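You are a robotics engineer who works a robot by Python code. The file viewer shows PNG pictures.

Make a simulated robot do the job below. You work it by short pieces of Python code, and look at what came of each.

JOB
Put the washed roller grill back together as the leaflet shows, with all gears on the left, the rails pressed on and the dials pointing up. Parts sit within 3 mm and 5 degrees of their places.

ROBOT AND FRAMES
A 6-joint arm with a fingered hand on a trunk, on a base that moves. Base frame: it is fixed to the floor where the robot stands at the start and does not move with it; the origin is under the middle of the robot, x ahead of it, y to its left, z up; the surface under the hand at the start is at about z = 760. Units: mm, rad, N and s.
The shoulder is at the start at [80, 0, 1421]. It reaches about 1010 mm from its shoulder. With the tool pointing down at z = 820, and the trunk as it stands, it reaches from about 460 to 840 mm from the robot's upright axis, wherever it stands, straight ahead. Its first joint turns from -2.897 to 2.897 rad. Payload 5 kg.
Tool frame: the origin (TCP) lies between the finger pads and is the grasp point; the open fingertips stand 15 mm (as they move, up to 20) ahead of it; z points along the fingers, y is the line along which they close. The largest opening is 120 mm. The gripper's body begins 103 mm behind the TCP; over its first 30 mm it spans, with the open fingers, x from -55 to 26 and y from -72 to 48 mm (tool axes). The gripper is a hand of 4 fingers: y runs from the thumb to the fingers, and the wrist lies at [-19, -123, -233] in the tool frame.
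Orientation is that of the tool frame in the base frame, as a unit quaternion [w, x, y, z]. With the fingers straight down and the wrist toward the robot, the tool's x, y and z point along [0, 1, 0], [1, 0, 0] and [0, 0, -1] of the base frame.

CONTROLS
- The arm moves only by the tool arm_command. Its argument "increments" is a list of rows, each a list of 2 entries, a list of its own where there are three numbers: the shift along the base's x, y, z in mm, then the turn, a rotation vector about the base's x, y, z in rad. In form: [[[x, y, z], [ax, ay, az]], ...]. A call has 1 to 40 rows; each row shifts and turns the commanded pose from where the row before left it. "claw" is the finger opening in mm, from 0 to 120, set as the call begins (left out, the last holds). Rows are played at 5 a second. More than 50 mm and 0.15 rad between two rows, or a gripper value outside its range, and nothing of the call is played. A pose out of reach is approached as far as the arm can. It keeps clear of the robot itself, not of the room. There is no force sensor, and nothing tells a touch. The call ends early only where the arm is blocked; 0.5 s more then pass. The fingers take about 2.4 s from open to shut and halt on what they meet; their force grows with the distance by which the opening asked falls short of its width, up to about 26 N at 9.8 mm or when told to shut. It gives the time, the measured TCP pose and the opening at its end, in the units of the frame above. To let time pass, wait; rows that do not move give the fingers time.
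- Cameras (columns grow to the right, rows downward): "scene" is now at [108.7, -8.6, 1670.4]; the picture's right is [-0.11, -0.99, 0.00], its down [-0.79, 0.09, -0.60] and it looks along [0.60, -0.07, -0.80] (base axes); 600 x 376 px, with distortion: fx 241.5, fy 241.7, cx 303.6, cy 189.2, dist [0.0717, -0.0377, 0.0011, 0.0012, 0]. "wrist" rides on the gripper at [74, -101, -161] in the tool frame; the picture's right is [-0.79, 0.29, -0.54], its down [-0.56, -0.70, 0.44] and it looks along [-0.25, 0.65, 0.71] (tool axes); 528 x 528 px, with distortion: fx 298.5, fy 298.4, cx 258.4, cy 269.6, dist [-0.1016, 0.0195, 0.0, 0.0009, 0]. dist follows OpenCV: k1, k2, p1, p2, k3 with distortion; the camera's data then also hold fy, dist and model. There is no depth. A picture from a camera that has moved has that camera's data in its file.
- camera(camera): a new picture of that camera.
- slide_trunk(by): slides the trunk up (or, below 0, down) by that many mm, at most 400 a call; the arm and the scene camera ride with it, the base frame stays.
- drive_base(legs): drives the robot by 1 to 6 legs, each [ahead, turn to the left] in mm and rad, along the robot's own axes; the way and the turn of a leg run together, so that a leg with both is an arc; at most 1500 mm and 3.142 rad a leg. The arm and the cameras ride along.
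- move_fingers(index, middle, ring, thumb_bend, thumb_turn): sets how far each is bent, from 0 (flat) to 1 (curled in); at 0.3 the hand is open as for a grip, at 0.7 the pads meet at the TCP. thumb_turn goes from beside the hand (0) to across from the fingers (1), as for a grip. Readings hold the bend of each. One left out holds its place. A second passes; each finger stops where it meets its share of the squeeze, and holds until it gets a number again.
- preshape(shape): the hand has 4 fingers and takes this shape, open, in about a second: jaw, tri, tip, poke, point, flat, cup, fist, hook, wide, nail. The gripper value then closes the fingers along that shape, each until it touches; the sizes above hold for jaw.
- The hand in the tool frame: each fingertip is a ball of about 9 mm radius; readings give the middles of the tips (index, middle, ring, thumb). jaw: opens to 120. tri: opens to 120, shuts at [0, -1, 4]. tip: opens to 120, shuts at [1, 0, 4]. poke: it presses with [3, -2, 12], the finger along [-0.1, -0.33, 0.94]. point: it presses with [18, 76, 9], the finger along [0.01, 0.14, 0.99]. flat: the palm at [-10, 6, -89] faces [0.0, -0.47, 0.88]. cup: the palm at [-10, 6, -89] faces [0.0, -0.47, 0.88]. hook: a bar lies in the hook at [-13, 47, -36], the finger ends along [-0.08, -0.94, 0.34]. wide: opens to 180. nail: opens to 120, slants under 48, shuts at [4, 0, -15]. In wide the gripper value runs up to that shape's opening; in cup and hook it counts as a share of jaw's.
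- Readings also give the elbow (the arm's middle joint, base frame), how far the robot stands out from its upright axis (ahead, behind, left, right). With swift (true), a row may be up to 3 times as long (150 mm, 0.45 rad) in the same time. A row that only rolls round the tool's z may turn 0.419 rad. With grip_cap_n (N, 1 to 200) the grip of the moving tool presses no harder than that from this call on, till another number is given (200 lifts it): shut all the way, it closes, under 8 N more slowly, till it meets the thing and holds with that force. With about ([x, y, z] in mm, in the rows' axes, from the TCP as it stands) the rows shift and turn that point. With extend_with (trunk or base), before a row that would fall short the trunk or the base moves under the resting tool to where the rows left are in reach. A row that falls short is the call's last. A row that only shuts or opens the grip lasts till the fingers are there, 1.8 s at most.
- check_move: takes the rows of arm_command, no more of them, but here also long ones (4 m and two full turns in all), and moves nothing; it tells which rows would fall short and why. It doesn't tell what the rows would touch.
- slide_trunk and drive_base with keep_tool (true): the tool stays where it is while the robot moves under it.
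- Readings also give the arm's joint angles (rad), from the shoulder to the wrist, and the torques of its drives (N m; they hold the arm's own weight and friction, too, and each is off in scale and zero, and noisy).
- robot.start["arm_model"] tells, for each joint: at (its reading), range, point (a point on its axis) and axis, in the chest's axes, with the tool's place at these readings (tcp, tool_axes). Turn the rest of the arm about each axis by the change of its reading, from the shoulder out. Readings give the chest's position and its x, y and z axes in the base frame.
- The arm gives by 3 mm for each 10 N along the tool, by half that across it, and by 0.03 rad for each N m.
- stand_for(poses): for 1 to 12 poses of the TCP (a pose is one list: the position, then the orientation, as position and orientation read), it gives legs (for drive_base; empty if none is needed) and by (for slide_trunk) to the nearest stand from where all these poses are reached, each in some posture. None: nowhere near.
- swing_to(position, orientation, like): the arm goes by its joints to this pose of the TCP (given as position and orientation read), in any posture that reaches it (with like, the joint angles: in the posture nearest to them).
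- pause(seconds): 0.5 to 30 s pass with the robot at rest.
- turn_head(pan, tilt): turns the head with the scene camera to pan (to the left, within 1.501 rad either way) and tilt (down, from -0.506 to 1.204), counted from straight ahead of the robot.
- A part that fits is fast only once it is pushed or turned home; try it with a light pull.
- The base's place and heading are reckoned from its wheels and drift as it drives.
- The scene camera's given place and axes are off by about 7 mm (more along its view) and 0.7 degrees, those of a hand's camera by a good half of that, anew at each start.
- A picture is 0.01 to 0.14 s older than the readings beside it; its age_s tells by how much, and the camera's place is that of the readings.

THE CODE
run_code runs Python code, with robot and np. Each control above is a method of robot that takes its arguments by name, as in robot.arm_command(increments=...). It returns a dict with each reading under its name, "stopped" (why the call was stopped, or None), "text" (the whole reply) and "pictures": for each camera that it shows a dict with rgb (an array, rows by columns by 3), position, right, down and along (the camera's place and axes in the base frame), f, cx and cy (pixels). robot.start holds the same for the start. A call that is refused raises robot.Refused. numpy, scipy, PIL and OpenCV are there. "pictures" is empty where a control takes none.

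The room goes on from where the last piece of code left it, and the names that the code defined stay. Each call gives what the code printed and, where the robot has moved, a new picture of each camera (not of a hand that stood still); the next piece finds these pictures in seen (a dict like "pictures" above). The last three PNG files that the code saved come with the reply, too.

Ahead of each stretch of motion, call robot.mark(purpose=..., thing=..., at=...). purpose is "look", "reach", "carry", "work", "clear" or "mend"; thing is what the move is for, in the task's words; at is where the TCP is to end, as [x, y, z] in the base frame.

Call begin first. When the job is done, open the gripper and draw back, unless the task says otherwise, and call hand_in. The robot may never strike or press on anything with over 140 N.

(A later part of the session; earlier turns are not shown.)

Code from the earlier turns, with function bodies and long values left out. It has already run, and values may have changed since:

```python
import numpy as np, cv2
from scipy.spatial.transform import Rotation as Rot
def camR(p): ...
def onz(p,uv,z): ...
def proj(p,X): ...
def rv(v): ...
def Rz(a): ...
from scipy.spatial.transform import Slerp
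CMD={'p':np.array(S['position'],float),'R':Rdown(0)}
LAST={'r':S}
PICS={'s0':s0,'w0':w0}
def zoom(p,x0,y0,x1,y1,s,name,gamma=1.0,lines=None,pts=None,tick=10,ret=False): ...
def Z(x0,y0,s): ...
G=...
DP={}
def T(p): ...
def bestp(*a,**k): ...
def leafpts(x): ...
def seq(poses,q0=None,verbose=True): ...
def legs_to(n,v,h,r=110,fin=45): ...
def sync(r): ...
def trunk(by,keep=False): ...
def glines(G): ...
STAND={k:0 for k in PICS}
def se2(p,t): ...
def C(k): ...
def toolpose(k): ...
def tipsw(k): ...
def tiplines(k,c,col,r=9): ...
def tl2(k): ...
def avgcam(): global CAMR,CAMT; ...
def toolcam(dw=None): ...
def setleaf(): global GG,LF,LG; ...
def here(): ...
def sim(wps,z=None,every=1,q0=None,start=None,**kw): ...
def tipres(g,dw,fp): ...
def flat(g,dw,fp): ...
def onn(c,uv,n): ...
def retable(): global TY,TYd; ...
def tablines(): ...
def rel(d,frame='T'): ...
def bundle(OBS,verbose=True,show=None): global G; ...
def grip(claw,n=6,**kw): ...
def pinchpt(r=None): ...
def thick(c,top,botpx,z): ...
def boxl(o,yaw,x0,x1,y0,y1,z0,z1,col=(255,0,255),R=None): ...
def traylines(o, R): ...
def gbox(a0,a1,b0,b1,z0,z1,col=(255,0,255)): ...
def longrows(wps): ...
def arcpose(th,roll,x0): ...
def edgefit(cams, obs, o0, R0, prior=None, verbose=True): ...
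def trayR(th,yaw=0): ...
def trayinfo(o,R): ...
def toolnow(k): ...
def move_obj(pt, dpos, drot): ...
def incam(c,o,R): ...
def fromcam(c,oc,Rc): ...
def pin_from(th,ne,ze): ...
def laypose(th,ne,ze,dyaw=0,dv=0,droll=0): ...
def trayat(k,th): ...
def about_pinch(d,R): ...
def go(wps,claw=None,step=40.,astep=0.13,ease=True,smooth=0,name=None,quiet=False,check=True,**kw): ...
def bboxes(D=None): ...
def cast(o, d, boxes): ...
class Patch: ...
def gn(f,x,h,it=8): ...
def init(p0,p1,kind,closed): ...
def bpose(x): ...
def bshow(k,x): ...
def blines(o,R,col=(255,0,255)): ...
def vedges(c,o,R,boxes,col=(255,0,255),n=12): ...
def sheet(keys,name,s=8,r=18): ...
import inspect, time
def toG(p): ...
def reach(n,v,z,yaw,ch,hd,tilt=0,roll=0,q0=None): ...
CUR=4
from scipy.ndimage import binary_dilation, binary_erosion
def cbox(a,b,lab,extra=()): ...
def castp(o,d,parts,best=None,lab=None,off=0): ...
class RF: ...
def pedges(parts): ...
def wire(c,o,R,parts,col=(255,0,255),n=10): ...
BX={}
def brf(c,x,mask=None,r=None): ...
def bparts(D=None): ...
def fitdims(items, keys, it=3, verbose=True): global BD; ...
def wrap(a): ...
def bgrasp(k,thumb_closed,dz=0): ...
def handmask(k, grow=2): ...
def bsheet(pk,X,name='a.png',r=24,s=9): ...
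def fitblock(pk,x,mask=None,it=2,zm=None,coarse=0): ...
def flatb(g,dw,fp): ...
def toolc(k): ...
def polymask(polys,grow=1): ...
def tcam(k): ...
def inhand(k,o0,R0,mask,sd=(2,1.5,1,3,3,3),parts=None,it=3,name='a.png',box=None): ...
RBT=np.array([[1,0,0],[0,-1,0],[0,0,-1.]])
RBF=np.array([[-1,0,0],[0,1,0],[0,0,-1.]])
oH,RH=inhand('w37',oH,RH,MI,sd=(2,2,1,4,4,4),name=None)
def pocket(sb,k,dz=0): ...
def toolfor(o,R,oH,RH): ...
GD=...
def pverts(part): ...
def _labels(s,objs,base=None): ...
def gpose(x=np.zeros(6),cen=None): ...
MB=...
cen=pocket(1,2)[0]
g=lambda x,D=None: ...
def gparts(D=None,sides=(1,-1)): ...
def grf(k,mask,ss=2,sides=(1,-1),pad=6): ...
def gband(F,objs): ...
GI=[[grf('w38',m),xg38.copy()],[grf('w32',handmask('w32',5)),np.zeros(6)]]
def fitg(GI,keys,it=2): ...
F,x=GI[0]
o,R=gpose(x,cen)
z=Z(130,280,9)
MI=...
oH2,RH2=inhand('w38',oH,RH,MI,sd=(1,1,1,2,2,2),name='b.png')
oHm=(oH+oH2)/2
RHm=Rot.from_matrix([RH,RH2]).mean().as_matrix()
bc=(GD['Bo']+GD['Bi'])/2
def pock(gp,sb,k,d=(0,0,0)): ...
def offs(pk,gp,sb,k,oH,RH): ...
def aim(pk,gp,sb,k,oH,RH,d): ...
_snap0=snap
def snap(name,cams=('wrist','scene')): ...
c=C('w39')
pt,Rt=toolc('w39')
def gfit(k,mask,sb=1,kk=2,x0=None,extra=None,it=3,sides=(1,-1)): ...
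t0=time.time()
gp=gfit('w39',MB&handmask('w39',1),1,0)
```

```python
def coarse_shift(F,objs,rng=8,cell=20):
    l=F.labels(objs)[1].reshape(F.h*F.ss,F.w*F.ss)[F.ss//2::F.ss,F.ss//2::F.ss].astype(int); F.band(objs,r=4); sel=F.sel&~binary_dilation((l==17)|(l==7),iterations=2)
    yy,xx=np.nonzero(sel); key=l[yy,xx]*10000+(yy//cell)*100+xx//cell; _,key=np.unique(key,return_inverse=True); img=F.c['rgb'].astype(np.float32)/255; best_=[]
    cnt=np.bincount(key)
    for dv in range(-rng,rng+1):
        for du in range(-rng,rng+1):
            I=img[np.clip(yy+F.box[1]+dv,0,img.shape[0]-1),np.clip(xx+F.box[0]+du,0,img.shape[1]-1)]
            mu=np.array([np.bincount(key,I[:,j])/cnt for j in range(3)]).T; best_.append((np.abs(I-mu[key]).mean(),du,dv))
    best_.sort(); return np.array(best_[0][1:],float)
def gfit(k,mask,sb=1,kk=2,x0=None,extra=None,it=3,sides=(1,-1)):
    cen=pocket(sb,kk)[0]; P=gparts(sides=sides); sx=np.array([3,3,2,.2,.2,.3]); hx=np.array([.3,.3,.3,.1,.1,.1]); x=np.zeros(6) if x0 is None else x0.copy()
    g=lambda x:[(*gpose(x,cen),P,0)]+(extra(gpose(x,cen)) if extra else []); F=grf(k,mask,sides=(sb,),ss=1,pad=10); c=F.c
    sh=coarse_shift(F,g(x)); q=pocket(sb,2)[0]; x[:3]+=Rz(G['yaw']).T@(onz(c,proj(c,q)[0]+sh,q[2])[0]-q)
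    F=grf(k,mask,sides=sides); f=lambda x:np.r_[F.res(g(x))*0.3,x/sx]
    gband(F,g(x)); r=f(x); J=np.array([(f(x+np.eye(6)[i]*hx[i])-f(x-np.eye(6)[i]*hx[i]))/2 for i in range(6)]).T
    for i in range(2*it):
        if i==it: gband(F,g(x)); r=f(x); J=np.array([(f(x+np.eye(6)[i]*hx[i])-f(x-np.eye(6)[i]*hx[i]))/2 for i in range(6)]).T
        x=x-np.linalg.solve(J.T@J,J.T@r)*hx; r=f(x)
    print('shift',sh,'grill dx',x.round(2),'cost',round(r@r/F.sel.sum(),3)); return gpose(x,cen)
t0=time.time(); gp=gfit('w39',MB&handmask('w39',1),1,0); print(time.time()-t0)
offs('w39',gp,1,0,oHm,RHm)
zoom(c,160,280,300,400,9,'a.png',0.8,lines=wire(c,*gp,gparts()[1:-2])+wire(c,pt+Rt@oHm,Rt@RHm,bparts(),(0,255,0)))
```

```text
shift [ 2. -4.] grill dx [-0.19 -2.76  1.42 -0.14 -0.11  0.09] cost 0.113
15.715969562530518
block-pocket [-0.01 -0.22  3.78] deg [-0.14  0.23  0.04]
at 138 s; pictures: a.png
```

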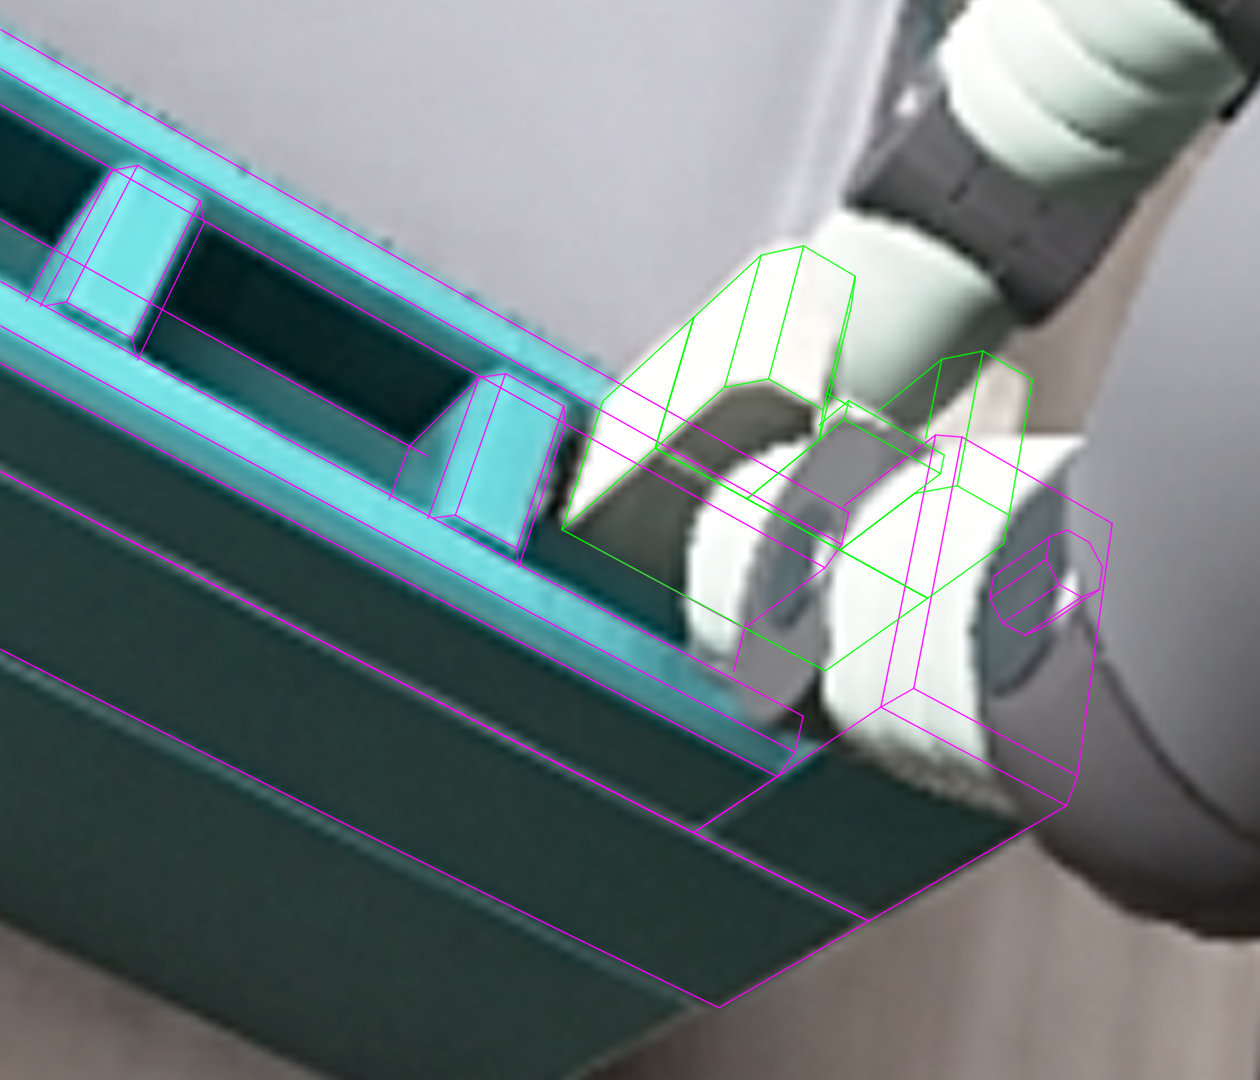

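```python
go([aim('w39',gp,1,0,oHm,RHm,(0.2,0,-12.5))],step=6,name='40')
c=C('w40'); pt,Rt=toolc('w40')
gp=gfit('w40',MB&handmask('w40',1),1,0); offs('w40',gp,1,0,oHm,RHm); print(LAST['r']['fingertips'])
zoom(c,160,280,300,400,9,'a.png',0.8,lines=wire(c,pt+Rt@oHm,Rt@RHm,bparts(),(0,255,0)))
```

```text
t 139.1 pos [653.9  36.6 878.1] err [1.61 1.14 4.81] aerr deg [ 0.29 -0.19 -0.32] w 6.6 stop None
  q [0.119, -0.012, 0.0, 1.881, -0.796, -1.676, 1.302] tq [1.05, 8.33, -0.61, 6.33, -0.82, 0.21, 0.16] chest [251.3, 360.0, 1432.2] elbow [361.0, 327.1, 1026.0]
shift [ 2. -4.] grill dx [ 0.04 -2.28  1.2  -0.06 -0.13 -0.05] cost 0.127
block-pocket [  0.53   1.21 -10.2 ] deg [ 0.3  -0.27 -0.28]
[[3.4, 8.8, 4.0], [-11.2, -2.6, -69.6], [-32.6, -5.2, -77.7], [-0.1, -10.5, 3.2]]
at 139 s; pictures: scene, wrist, a.png
```

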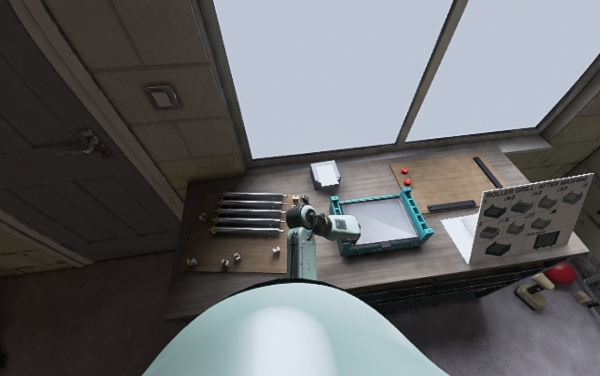

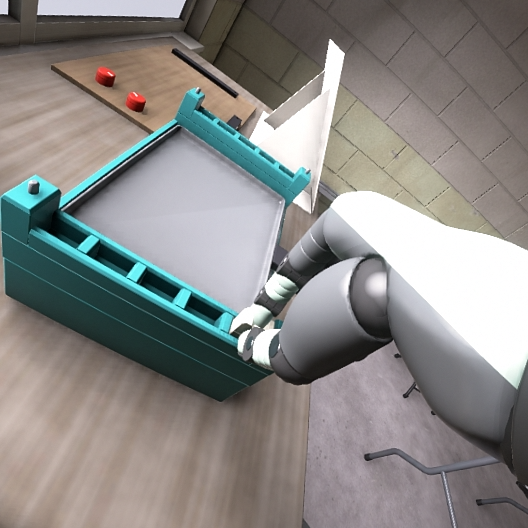

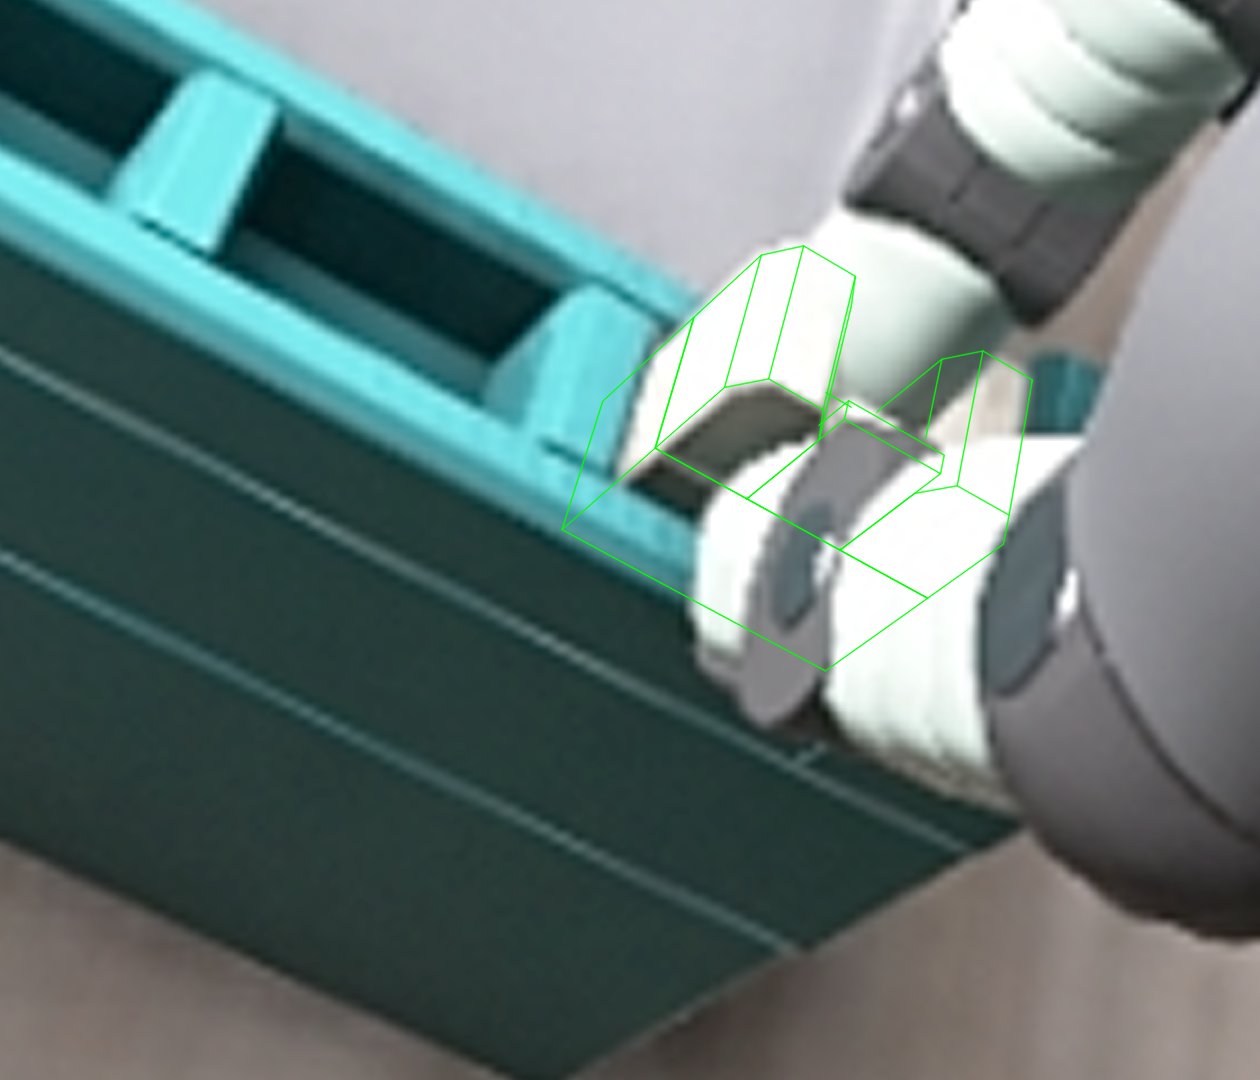

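```python
robot.mark(purpose='clear',thing='left bearing block 1',at=rel([0,0,30]).tolist())
go([(rel([0,0,2]),None)],claw=32,quiet=True); grip(32,1); snap('41')
c=C('w41'); gp=gfit('w41',MB&handmask('w41',1),1,0); 
zoom(c,180,270,320,400,9,'a.png',0.8,lines=wire(c,*pock(gp,1,0,(0,0,GD['zf'])),bparts(),(0,255,0)))
```

```text
t 140.6 pos [654.5  37.6 876.2] err [2.21 2.14 0.91] aerr deg [ 0.34  0.15 -0.24] w 39.8 stop None
  q [0.117, -0.012, 0.0, 1.88, -0.798, -1.676, 1.302] tq [0.9, 11.6, -0.74, 9.2, -1.49, 0.49, 0.2] chest [251.8, 359.5, 1432.1] elbow [361.0, 327.1, 1026.0]
  tips [[-1.4, 33.6, 5.1], [-11.5, -5.3, -56.7], [-32.7, -9.2, -66.8], [-0.2, -27.3, 3.6]] bend [0.52, 0.94, 0.96, 0.59, 1.0]
shift [ 4. -2.] grill dx [-2.02 -2.33  1.12 -0.06 -0.02  0.08] cost 0.112
at 141 s; pictures: scene, wrist, a.png
```

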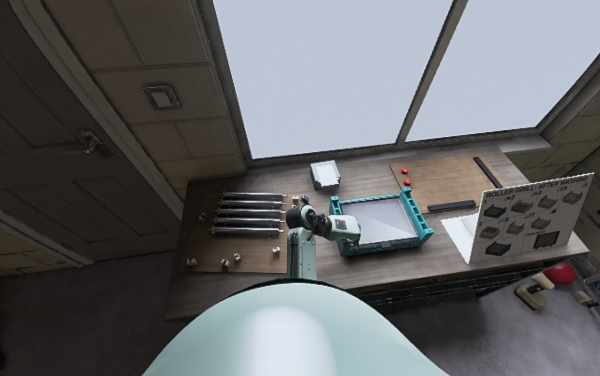

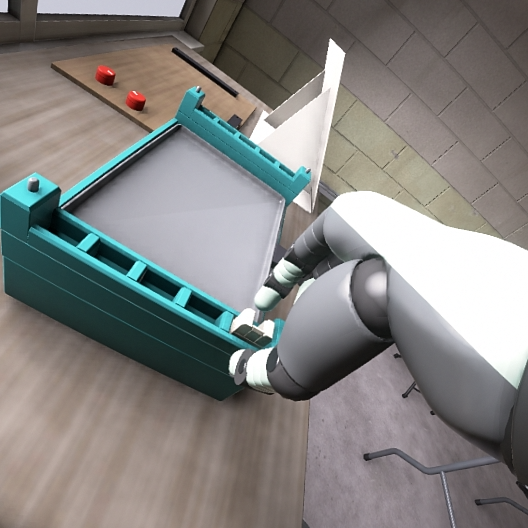

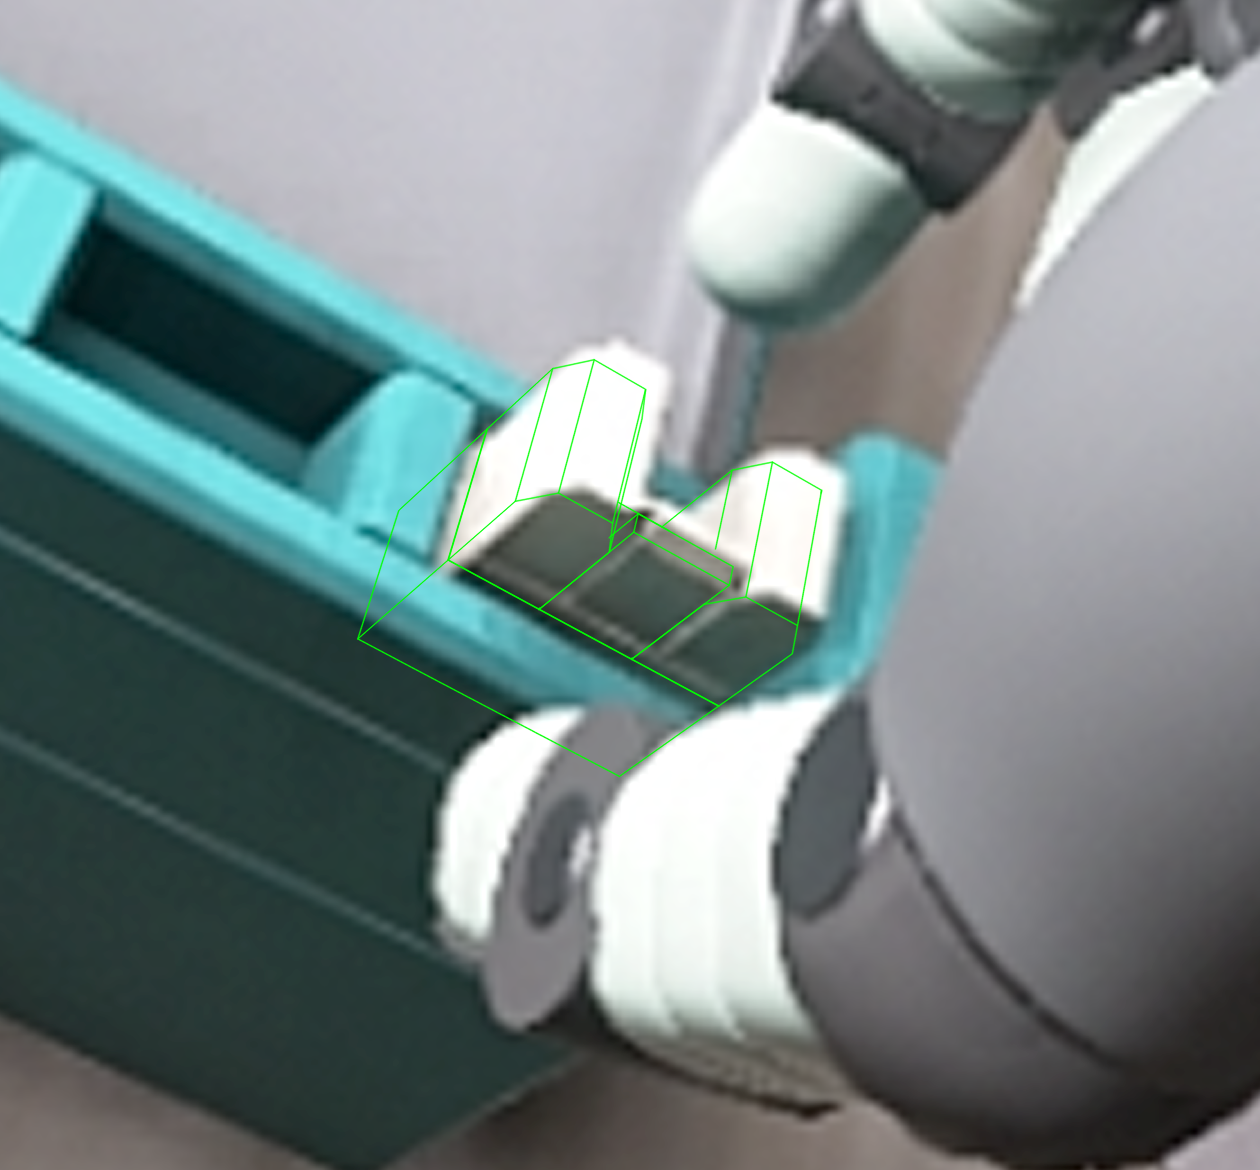

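```python
snap('42',('wrist',)); print(PICS['w42']['age_s'],LAST['r']['fingertips'],PICS['w42']['rd']['fingertips'])
def inpocket(pk,gp,sb,k,mask=None,name=None,others=(),x0=None,sd=(.5,.6,4,1.5,1.5,1.5)):
    c=C(pk); o0,R0=pock(gp,sb,k,(0,0,GD['zf'])); P=bparts(); u=proj(c,[o0+R0@[i*15,j*8,z] for i in(-1,1) for j in(-1,1) for z in(14,34)]); F=RF(c,[*(u.min(0)-8),*(u.max(0)+9)],mask,ss=4)
    base=F.labels([(*gp,gparts(),20)]+[(*pock(gp,s_,k_,(0,0,GD['zf'])),P,50) for s_,k_ in others]); sd=np.array(sd)
    def pz(x): R=rv(np.radians(gp[1]@x[3:]))@R0; return o0+R0@[0,0,8]+gp[1]@x[:3]-R@[0,0,8],R
    g=lambda x:[(*pz(x),P,0)]; f=lambda x:np.r_[F.res(g(x),base,sc=0.03)*0.25,x/sd]; only=lambda l:l<20
    F.band(g(np.zeros(6)),base,r=4,only=only); zs=np.arange(-1.5,9,1.5); x=np.r_[0,0,zs[np.argmin([np.sum(f(np.r_[0,0,z,0,0,0])**2) for z in zs])],0,0,0]
    for _ in range(2):
        F.band(g(x),base,r=2,only=only); x,cst=gn(f,x,[.3,.3,.3,1.2,1.2,1.2],4)
    print('pocket',sb,k,'off',x.round(2),'cost',round(cst/F.sel.sum(),2))
    if name:
        x0,y0,x1,y1=F.box; zoom(c,x0,y0,x1,y1,12,name,0.8,lines=wire(c,*pz(x),P))
    return x
gp=gfit('w42',MB&handmask('w42',1),1,0); inpocket('w42',gp,1,0,handmask('w42',1),'a.png')
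```

```text
0.013 [[-1.4, 33.6, 5.1], [-11.5, -5.3, -56.7], [-32.7, -9.2, -66.8], [-0.2, -27.3, 3.6]] [[-1.4, 33.6, 5.1], [-11.5, -5.3, -56.7], [-32.7, -9.2, -66.8], [-0.2, -27.3, 3.6]]
shift [ 3. -3.] grill dx [-0.46 -3.    0.46 -0.08 -0.09  0.02] cost 0.123
pocket 1 0 off [-0.53  0.07  2.9  -0.63 -0.44  1.16] cost 0.37
at 141 s; pictures: a.png
```

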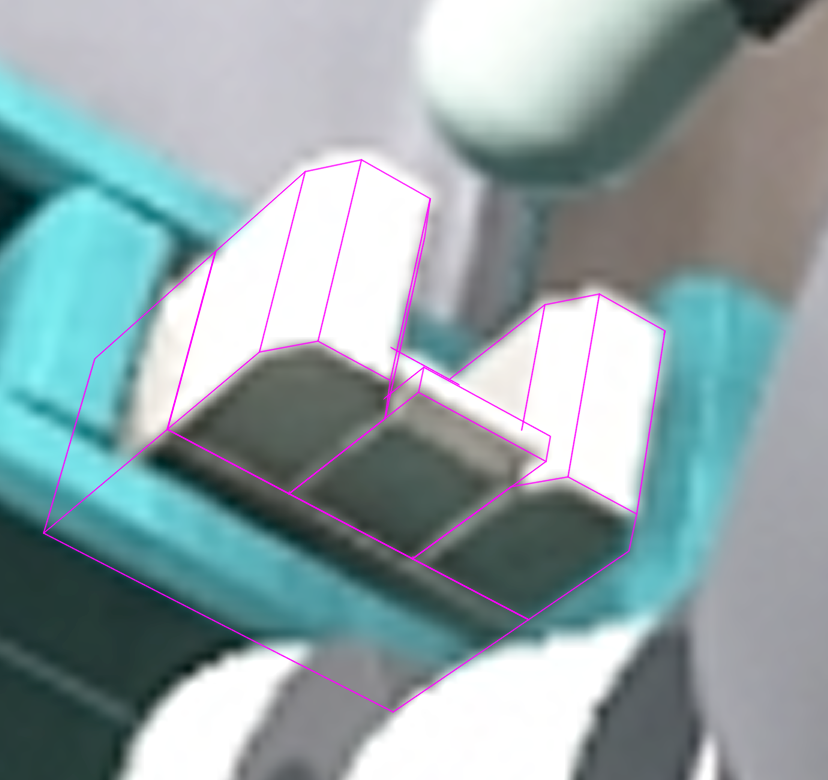

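```python
ZS=-13.3
src=inspect.getsource(inpocket).replace("(0,0,GD['zf'])","(0,0,ZS)").replace("np.arange(-1.5,9,1.5)","np.arange(-3,9,1.5)"); exec(src)
BIAS={'mat':np.array([0.4,0.,0.3]),1:np.array([2.3,3.6,1.2]),-1:np.array([2.,2.,1.])}
def fuse(k,bias=None):
    # picture pose: mean of the camera's data, the TCP reading and (if given) the commanded pose
    DP[k]=np.zeros(6); pt,Rt=toolc(k); L=[pt,np.array(PICS[k]['rd']['position'])]
    if bias is not None: L.append(PICS[k]['cmd'][0]+bias)
    DP[k][:3]=camR(PICS[k]).T@(np.mean(L,0)-pt)
def slerp(R0,R1,f): return Slerp([0,1],Rot.from_matrix([R0,R1]))(f).as_matrix()
NP=[42]
def nxt(): NP[0]+=1; return str(NP[0])
def toblock(k,tc_,name,up=36,claw=30,via=None,h=45):
    p,R=bgrasp(k,tc_,h); p=p-BIAS['mat']; p0=rel([0,0,up]); R0=CMD['R']
    robot.mark(purpose='reach',thing=name,at=(p-[0,0,h]).tolist())
    a=T(p0); b=T(p); f=min(0.8,max(0.15,(255-a[1])/(b[1]-a[1]))); m_=p0+(p-p0)*f; m_[2]=p0[2]
    wp=[(p0,R0)]+(via or [(m_,slerp(R0,R,f))])+[(p,R)]
    n=nxt(); go(wp,claw=claw,step=45,astep=0.14,smooth=1,name=n); return 'w'+n
def seeblock(pk,k,tc_):
    fuse(pk,BIAS['mat']); x,cst=fitblock(pk,BX[k],handmask(pk),coarse=3,it=2); print(k,'moved',T([*(x-BX[k])[:2],0])[:2],np.degrees(x[2]-BX[k][2]).round(1),'cost',round(cst,2))
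    bsheet(pk,[x],'a.png',r=30,s=10); pt,Rt=toolc(pk); p,R=bgrasp(k,tc_); p=p+np.r_[(x-BX[k])[:2],0]; print('tool-cmd',pt-PICS[pk]['cmd'][0])
    return PICS[pk]['cmd'][0]+p-pt,R
pk=toblock('C',True,'left bearing block 2'); tg=seeblock(pk,'C',True)
```

```text
t 144.6 pos [739.  278.8 841.7] err [ 1.86  2.67 -0.1 ] aerr deg [-0.32  0.33 -0.2 ] w 28.9 stop None
  q [-0.023, -0.201, 0.0, 2.037, 0.133, -1.208, -0.222] tq [0.11, 7.63, -0.29, 9.34, 0.42, 1.19, 0.2] chest [251.7, 359.5, 1432.0] elbow [288.6, 348.6, 1026.0]
C moved [ 0.83 -0.56] 0.3 cost 1.33
tool-cmd [0.36 0.87 0.74]
at 145 s; pictures: scene, wrist, a.png
```

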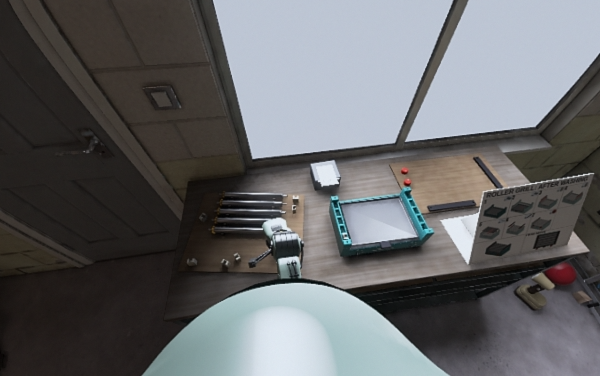

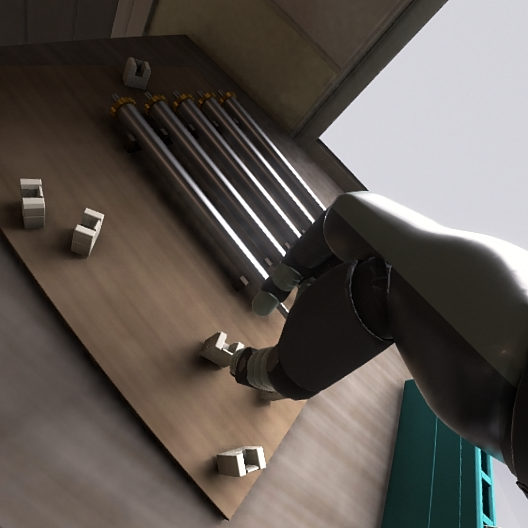

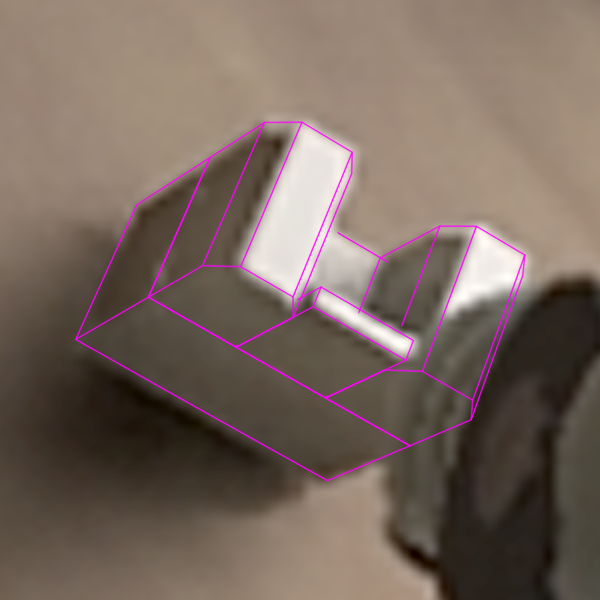

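```python
def hmask(k,grow=1):
    # mask for a held block: thumb and index as seen when shut on a block, shifted by the readings
    tc=toolcam(); tp=np.array(PICS[k]['rd']['fingertips']); ui,ut=proj(tc,tp[[0,3]]); ri,rt=proj(tc,np.array([[3.4,8.8,4.0],[-0.1,-11.0,2.7]])); z=Z(100,280,7)
    A=np.array([z(*q) for q in [(1045,200),(1078,250),(1068,310),(1125,338),(1178,290),(1215,255),(1300,170),(1400,0),(1150,0),(1075,155)]])+(ui-ri)*0.7
    B=np.array([z(*q) for q in [(1055,338),(1125,348),(1250,348),(1250,250),(1400,150),(1400,770),(1100,620),(950,530),(950,440),(977,385),(1022,352)]])+(ut-rt)*0.7
    return polymask([A,B],grow)
def take(tg,o0,R0,cap=12):
    go([(tg[0]+[0,0,20],tg[1]),tg],step=18,quiet=True); grip(0,1,grip_cap_n=cap); n=nxt(); snap(n,('wrist',))
    return measure('w'+n,o0,R0)
def measure(pk,o0,R0,sd=(1.5,1.5,0.7,4,3,3),name='a.png'):
    o,R=inhand(pk,o0,R0,hmask(pk),sd=sd,name=name); base=RBT if R[1,1]<0 else RBF; print('in hand deg',np.degrees(Rot.from_matrix(R@base.T).as_rotvec()).round(1)); return o,R
oN,RN=oHm.copy(),RHm.copy()
oH,RH=take(tg,oN,RN)
```

```text
t 147.5 pos [738.7 275.7 798.4] err [0.85 1.18 2.04] aerr deg [-0.24  0.09 -0.2 ] w 5.3 stop None
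  q [-0.017, -0.208, 0.0, 1.909, 0.145, -1.073, -0.244] tq [1.29, 5.62, -0.54, 8.81, 0.25, 0.56, 0.09] chest [251.5, 359.7, 1432.1] elbow [285.6, 349.2, 1024.8]
  tips [[2.4, 8.5, 6.1], [-11.1, -4.0, -63.3], [-31.9, -8.4, -71.5], [-0.6, -12.8, 2.5]] bend [0.69, 0.97, 0.99, 0.68, 1.0]
dx [ 0.07 -1.    0.23 -0.19  1.29 -0.64] sd [0.23 0.35 0.46 0.72 0.36 0.71] cost 0.27 bottom [ 1.11 -0.41 26.97]
in hand deg [ 8.9 -0.2 -2.6]
at 147 s; pictures: scene, wrist, a.png
```

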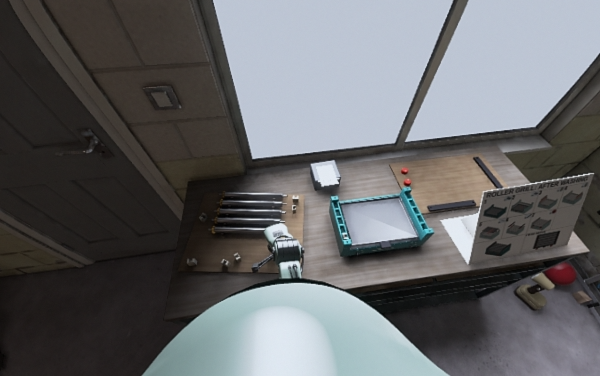

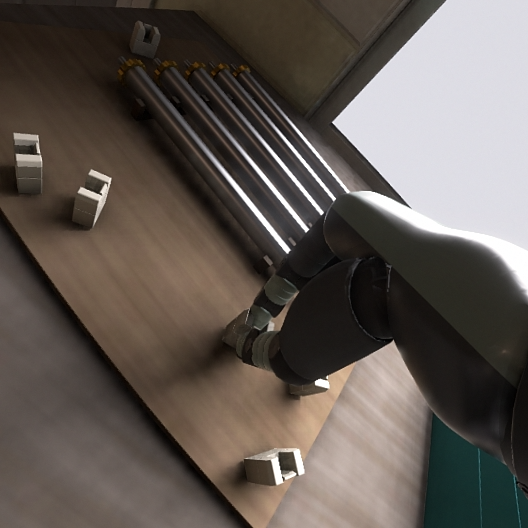

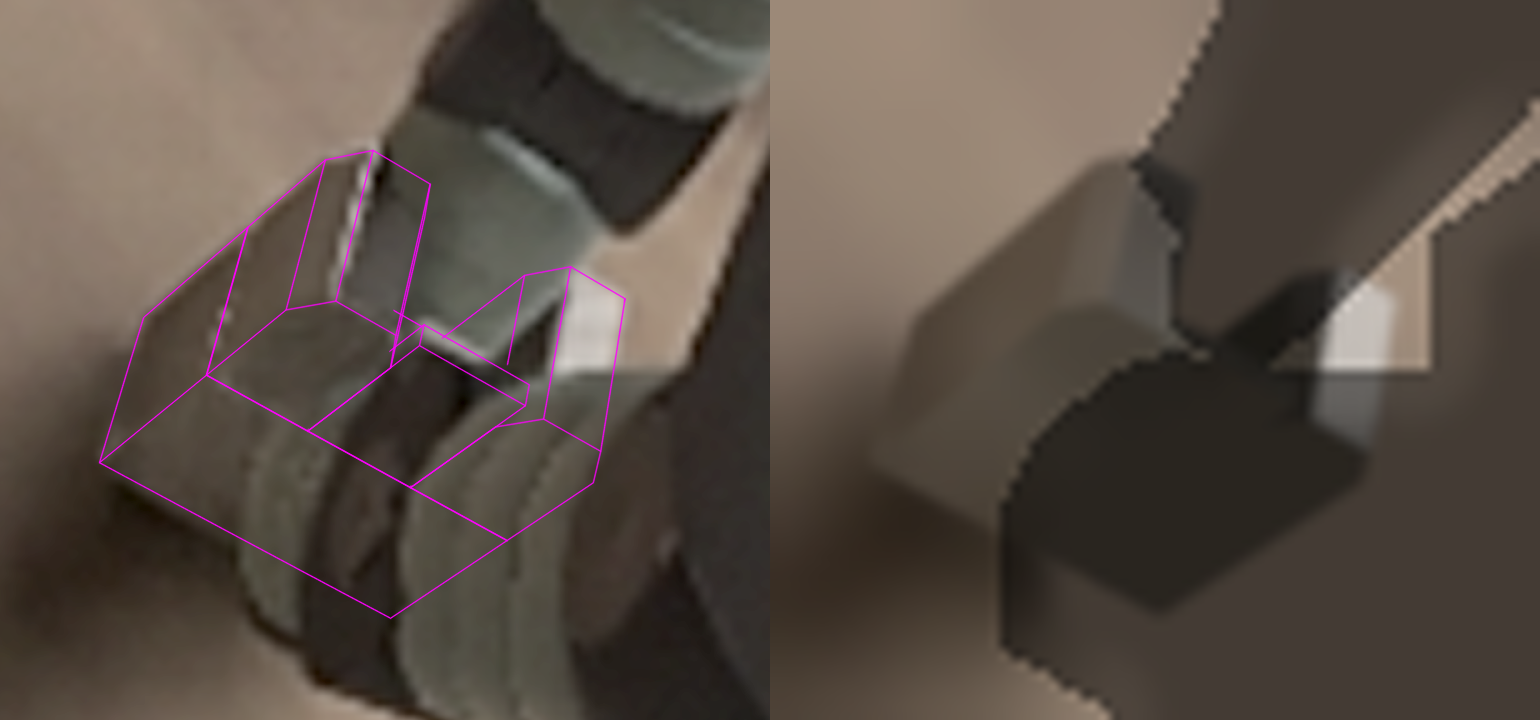

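```python
PLACED=[(1,0)]
def placed(gp): return [(*pock(gp,s_,k_,(0,0,ZS)),bparts(),20) for s_,k_ in PLACED]
def carry(sb,k,oH,RH,name,via=None,hov=22,lift=50):
    p,R=toolfor(*pocket(sb,k,hov),oH,RH); p=p-BIAS[sb]; R0=CMD['R']; p0=rel([0,0,lift]); top=p+[0,0,14]
    robot.mark(purpose='carry',thing=name,at=(p-[0,0,hov+10]).tolist())
    a=T(p0); b=T(p); f=min(0.85,max(0.15,(a[1]-265)/(a[1]-b[1]))); m_=p0+(top-p0)*f; m_[2]=top[2]+3
    wp=[(rel([0,0,18]),R0),(p0,R0)]+(via or [(m_,slerp(R0,R,f))])+[(top,R),(p,R)]
    n=nxt(); go(wp,step=45,astep=0.14,smooth=1,name=n); return 'w'+n
def seehover(pk,sb,k,oH,RH):
    o,R=measure(pk,oH,RH,sd=(1,1,0.6,2,2,1.5)); gp=gfit(pk,MB&handmask(pk,1),sb,k,extra=placed); offs(pk,gp,sb,k,o,R); c=C(pk); pt,Rt=toolc(pk)
    print('bias',(pt-PICS[pk]['cmd'][0])-(pock(gp,sb,k)[0]-pocket(sb,k)[0]))
    zoom(c,120,240,340,410,6,'b.png',0.8,lines=wire(c,*gp,gparts(sides=(sb,))[1:-2])+wire(c,pt+Rt@o,Rt@R,bparts(),(0,255,0))); return gp,o,R
pk=carry(1,1,oH,RH,'left bearing block 2'); gp,oH2,RH2=seehover(pk,1,1,oH,RH)
```

```text
t 151.2 pos [689.   26.3 910. ] err [1.63 1.66 0.94] aerr deg [ 0.39  0.   -0.04] w 5.3 stop None
  q [0.113, 0.112, 0.0, 1.838, -0.81, -1.763, 1.236] tq [0.58, 14.53, 0.05, 8.37, -1.59, 0.57, 0.16] chest [251.6, 359.6, 1432.0] elbow [405.7, 307.4, 1033.4]
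dx [-0.41  1.7   0.99  4.41 -0.03 -5.26] sd [0.11 0.16 0.22 0.25 0.21 0.3 ] cost 0.38 bottom [ 0.34 -0.2  27.67]
in hand deg [13.3 -0.6 -7.9]
shift [ 1. -2.] grill dx [ 0.12 -1.73  0.02 -0.03 -0.14  0.01] cost 0.119
block-pocket [-0.15 -1.62 19.93] deg [4.79 0.75 5.13]
bias [ 2.51  2.01 -0.18]
at 151 s; pictures: scene, wrist, a.png, b.png
```

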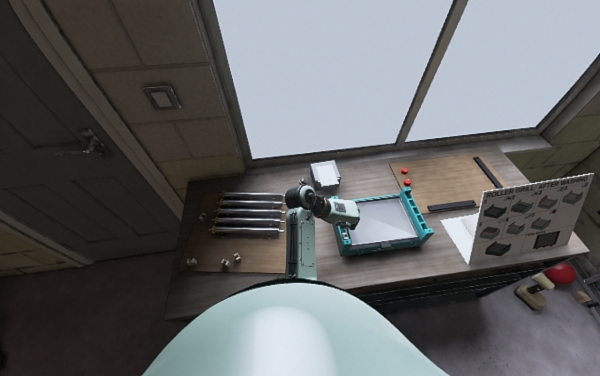

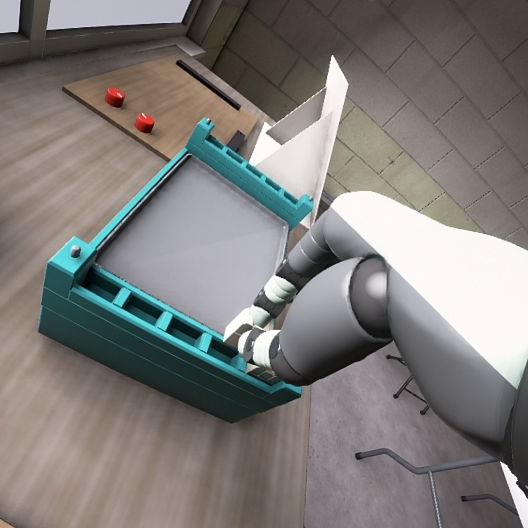

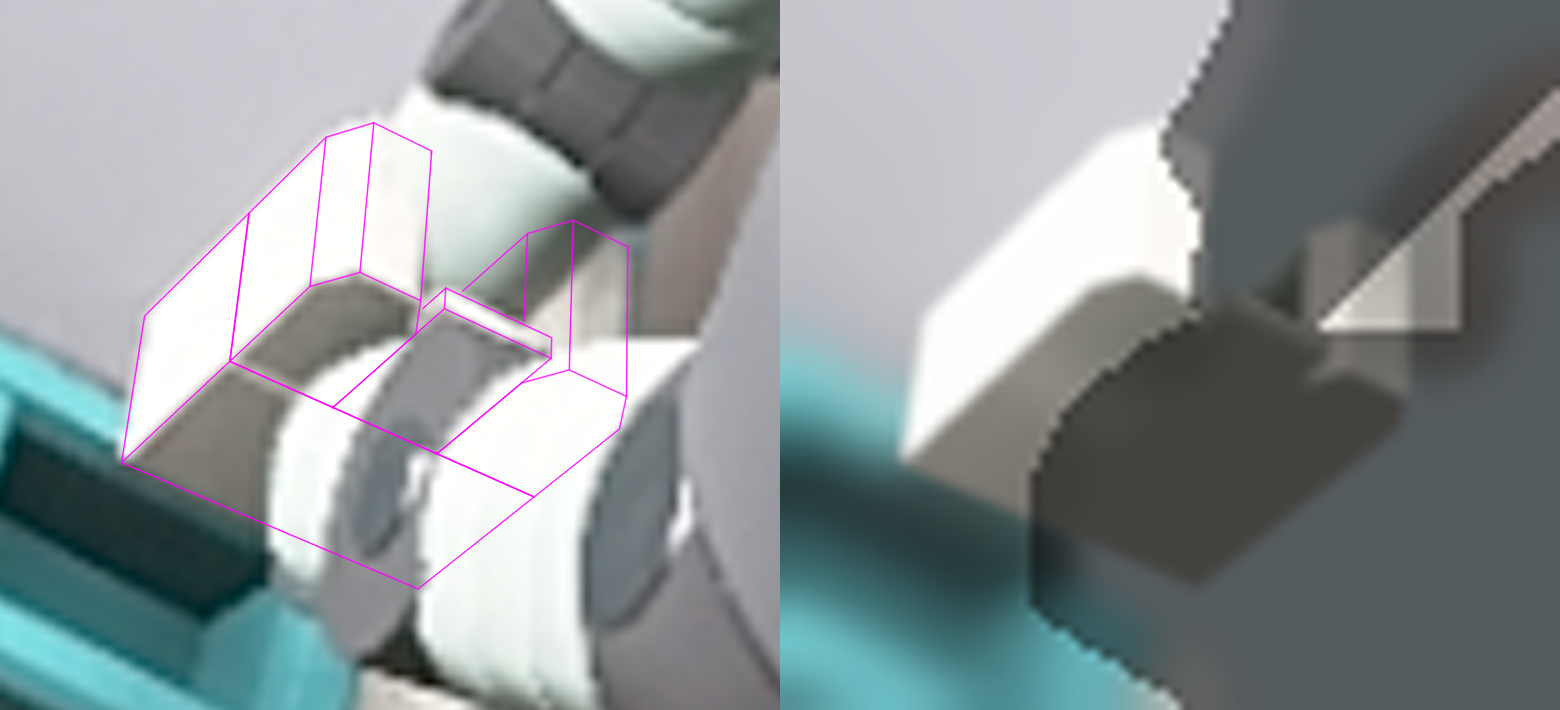

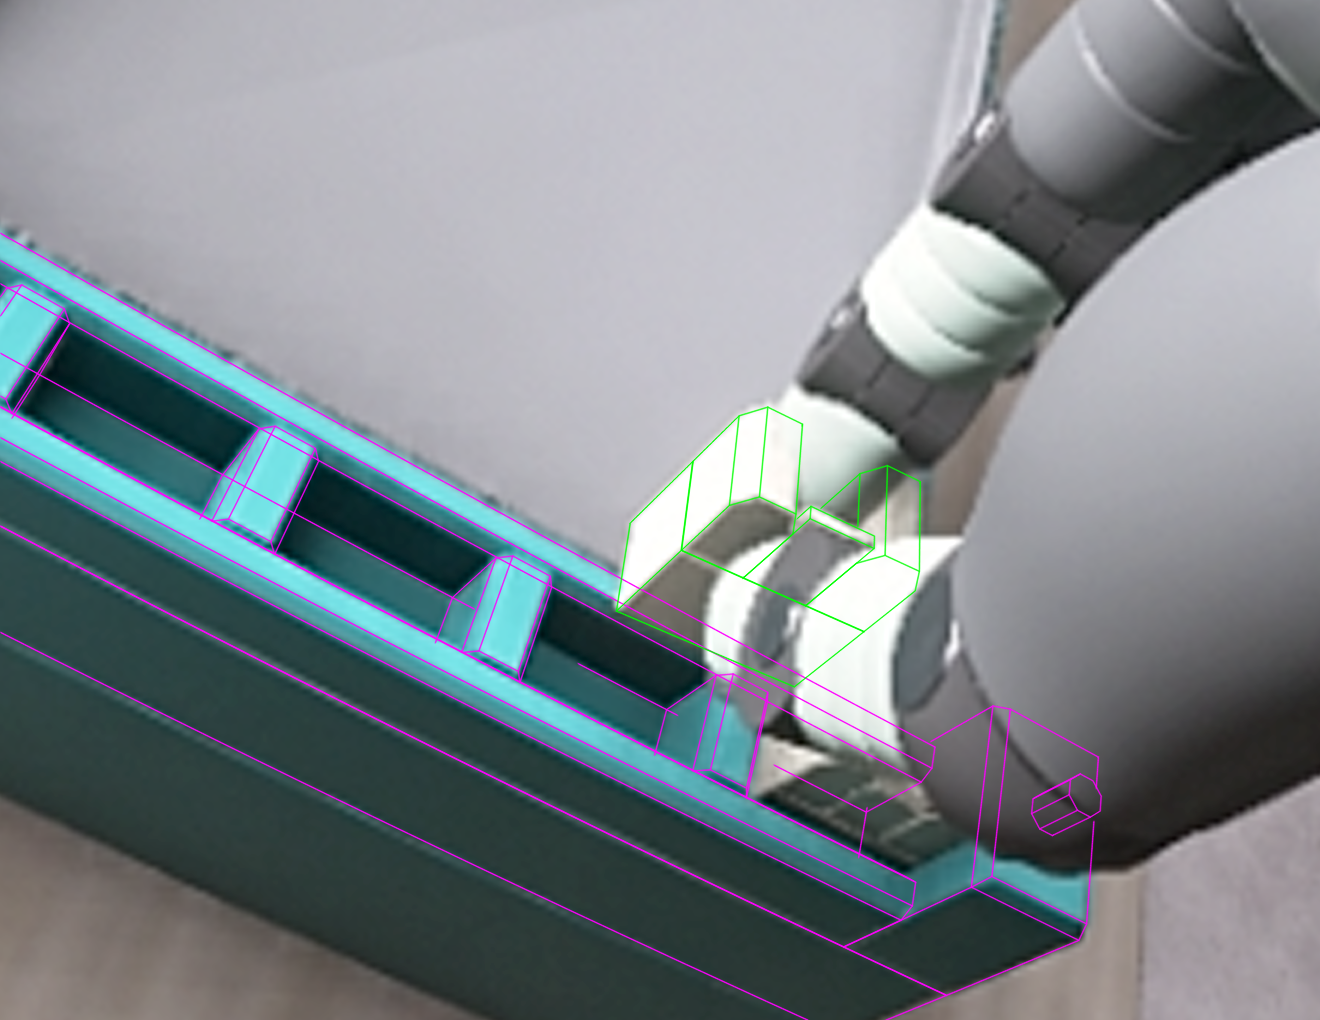

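```python
n=nxt(); snap(n,('wrist',)); oH3,RH3=measure('w'+n,oH2,RH2,sd=(1,1,0.6,2,2,1.5),name=None)
go([aim(pk,gp,1,1,oH3,RH3,(0,0,13)),aim(pk,gp,1,1,oH3,RH3,(0,0,7))],step=10,name=nxt()); pk='w%d'%NP[0]
gp,oH2,RH2=seehover(pk,1,1,oH3,RH3)
```

```text
dx [-0.01  0.19  0.28  0.01  0.09 -0.47] sd [0.12 0.18 0.24 0.26 0.2  0.32] cost 0.35 bottom [ 0.33 -0.01 27.96]
in hand deg [13.3 -0.5 -8.4]
t 152.1 pos [689.1  29.8 897.7] err [0.37 1.2  1.77] aerr deg [ 0.38 -0.32 -0.24] w 5.2 stop None
  q [0.056, 0.126, 0.0, 1.745, -0.906, -1.787, 1.398] tq [1.19, 14.48, -0.23, 7.99, -1.73, 0.25, 0.23] chest [251.3, 359.3, 1432.0] elbow [414.3, 306.6, 1036.3]
dx [-0.11  0.29  0.29 -0.25  0.22 -0.51] sd [0.12 0.18 0.26 0.26 0.22 0.36] cost 0.48 bottom [ 0.25  0.37 28.27]
in hand deg [13.  -0.4 -8.9]
shift [ 3. -4.] grill dx [-1.29 -3.35  0.58 -0.09 -0.24 -0.07] cost 0.136
block-pocket [0.11 0.3  8.66] deg [-0.24 -0.18  0.32]
bias [2.83 2.7  1.7 ]
at 152 s; pictures: scene, wrist, a.png, b.png
```

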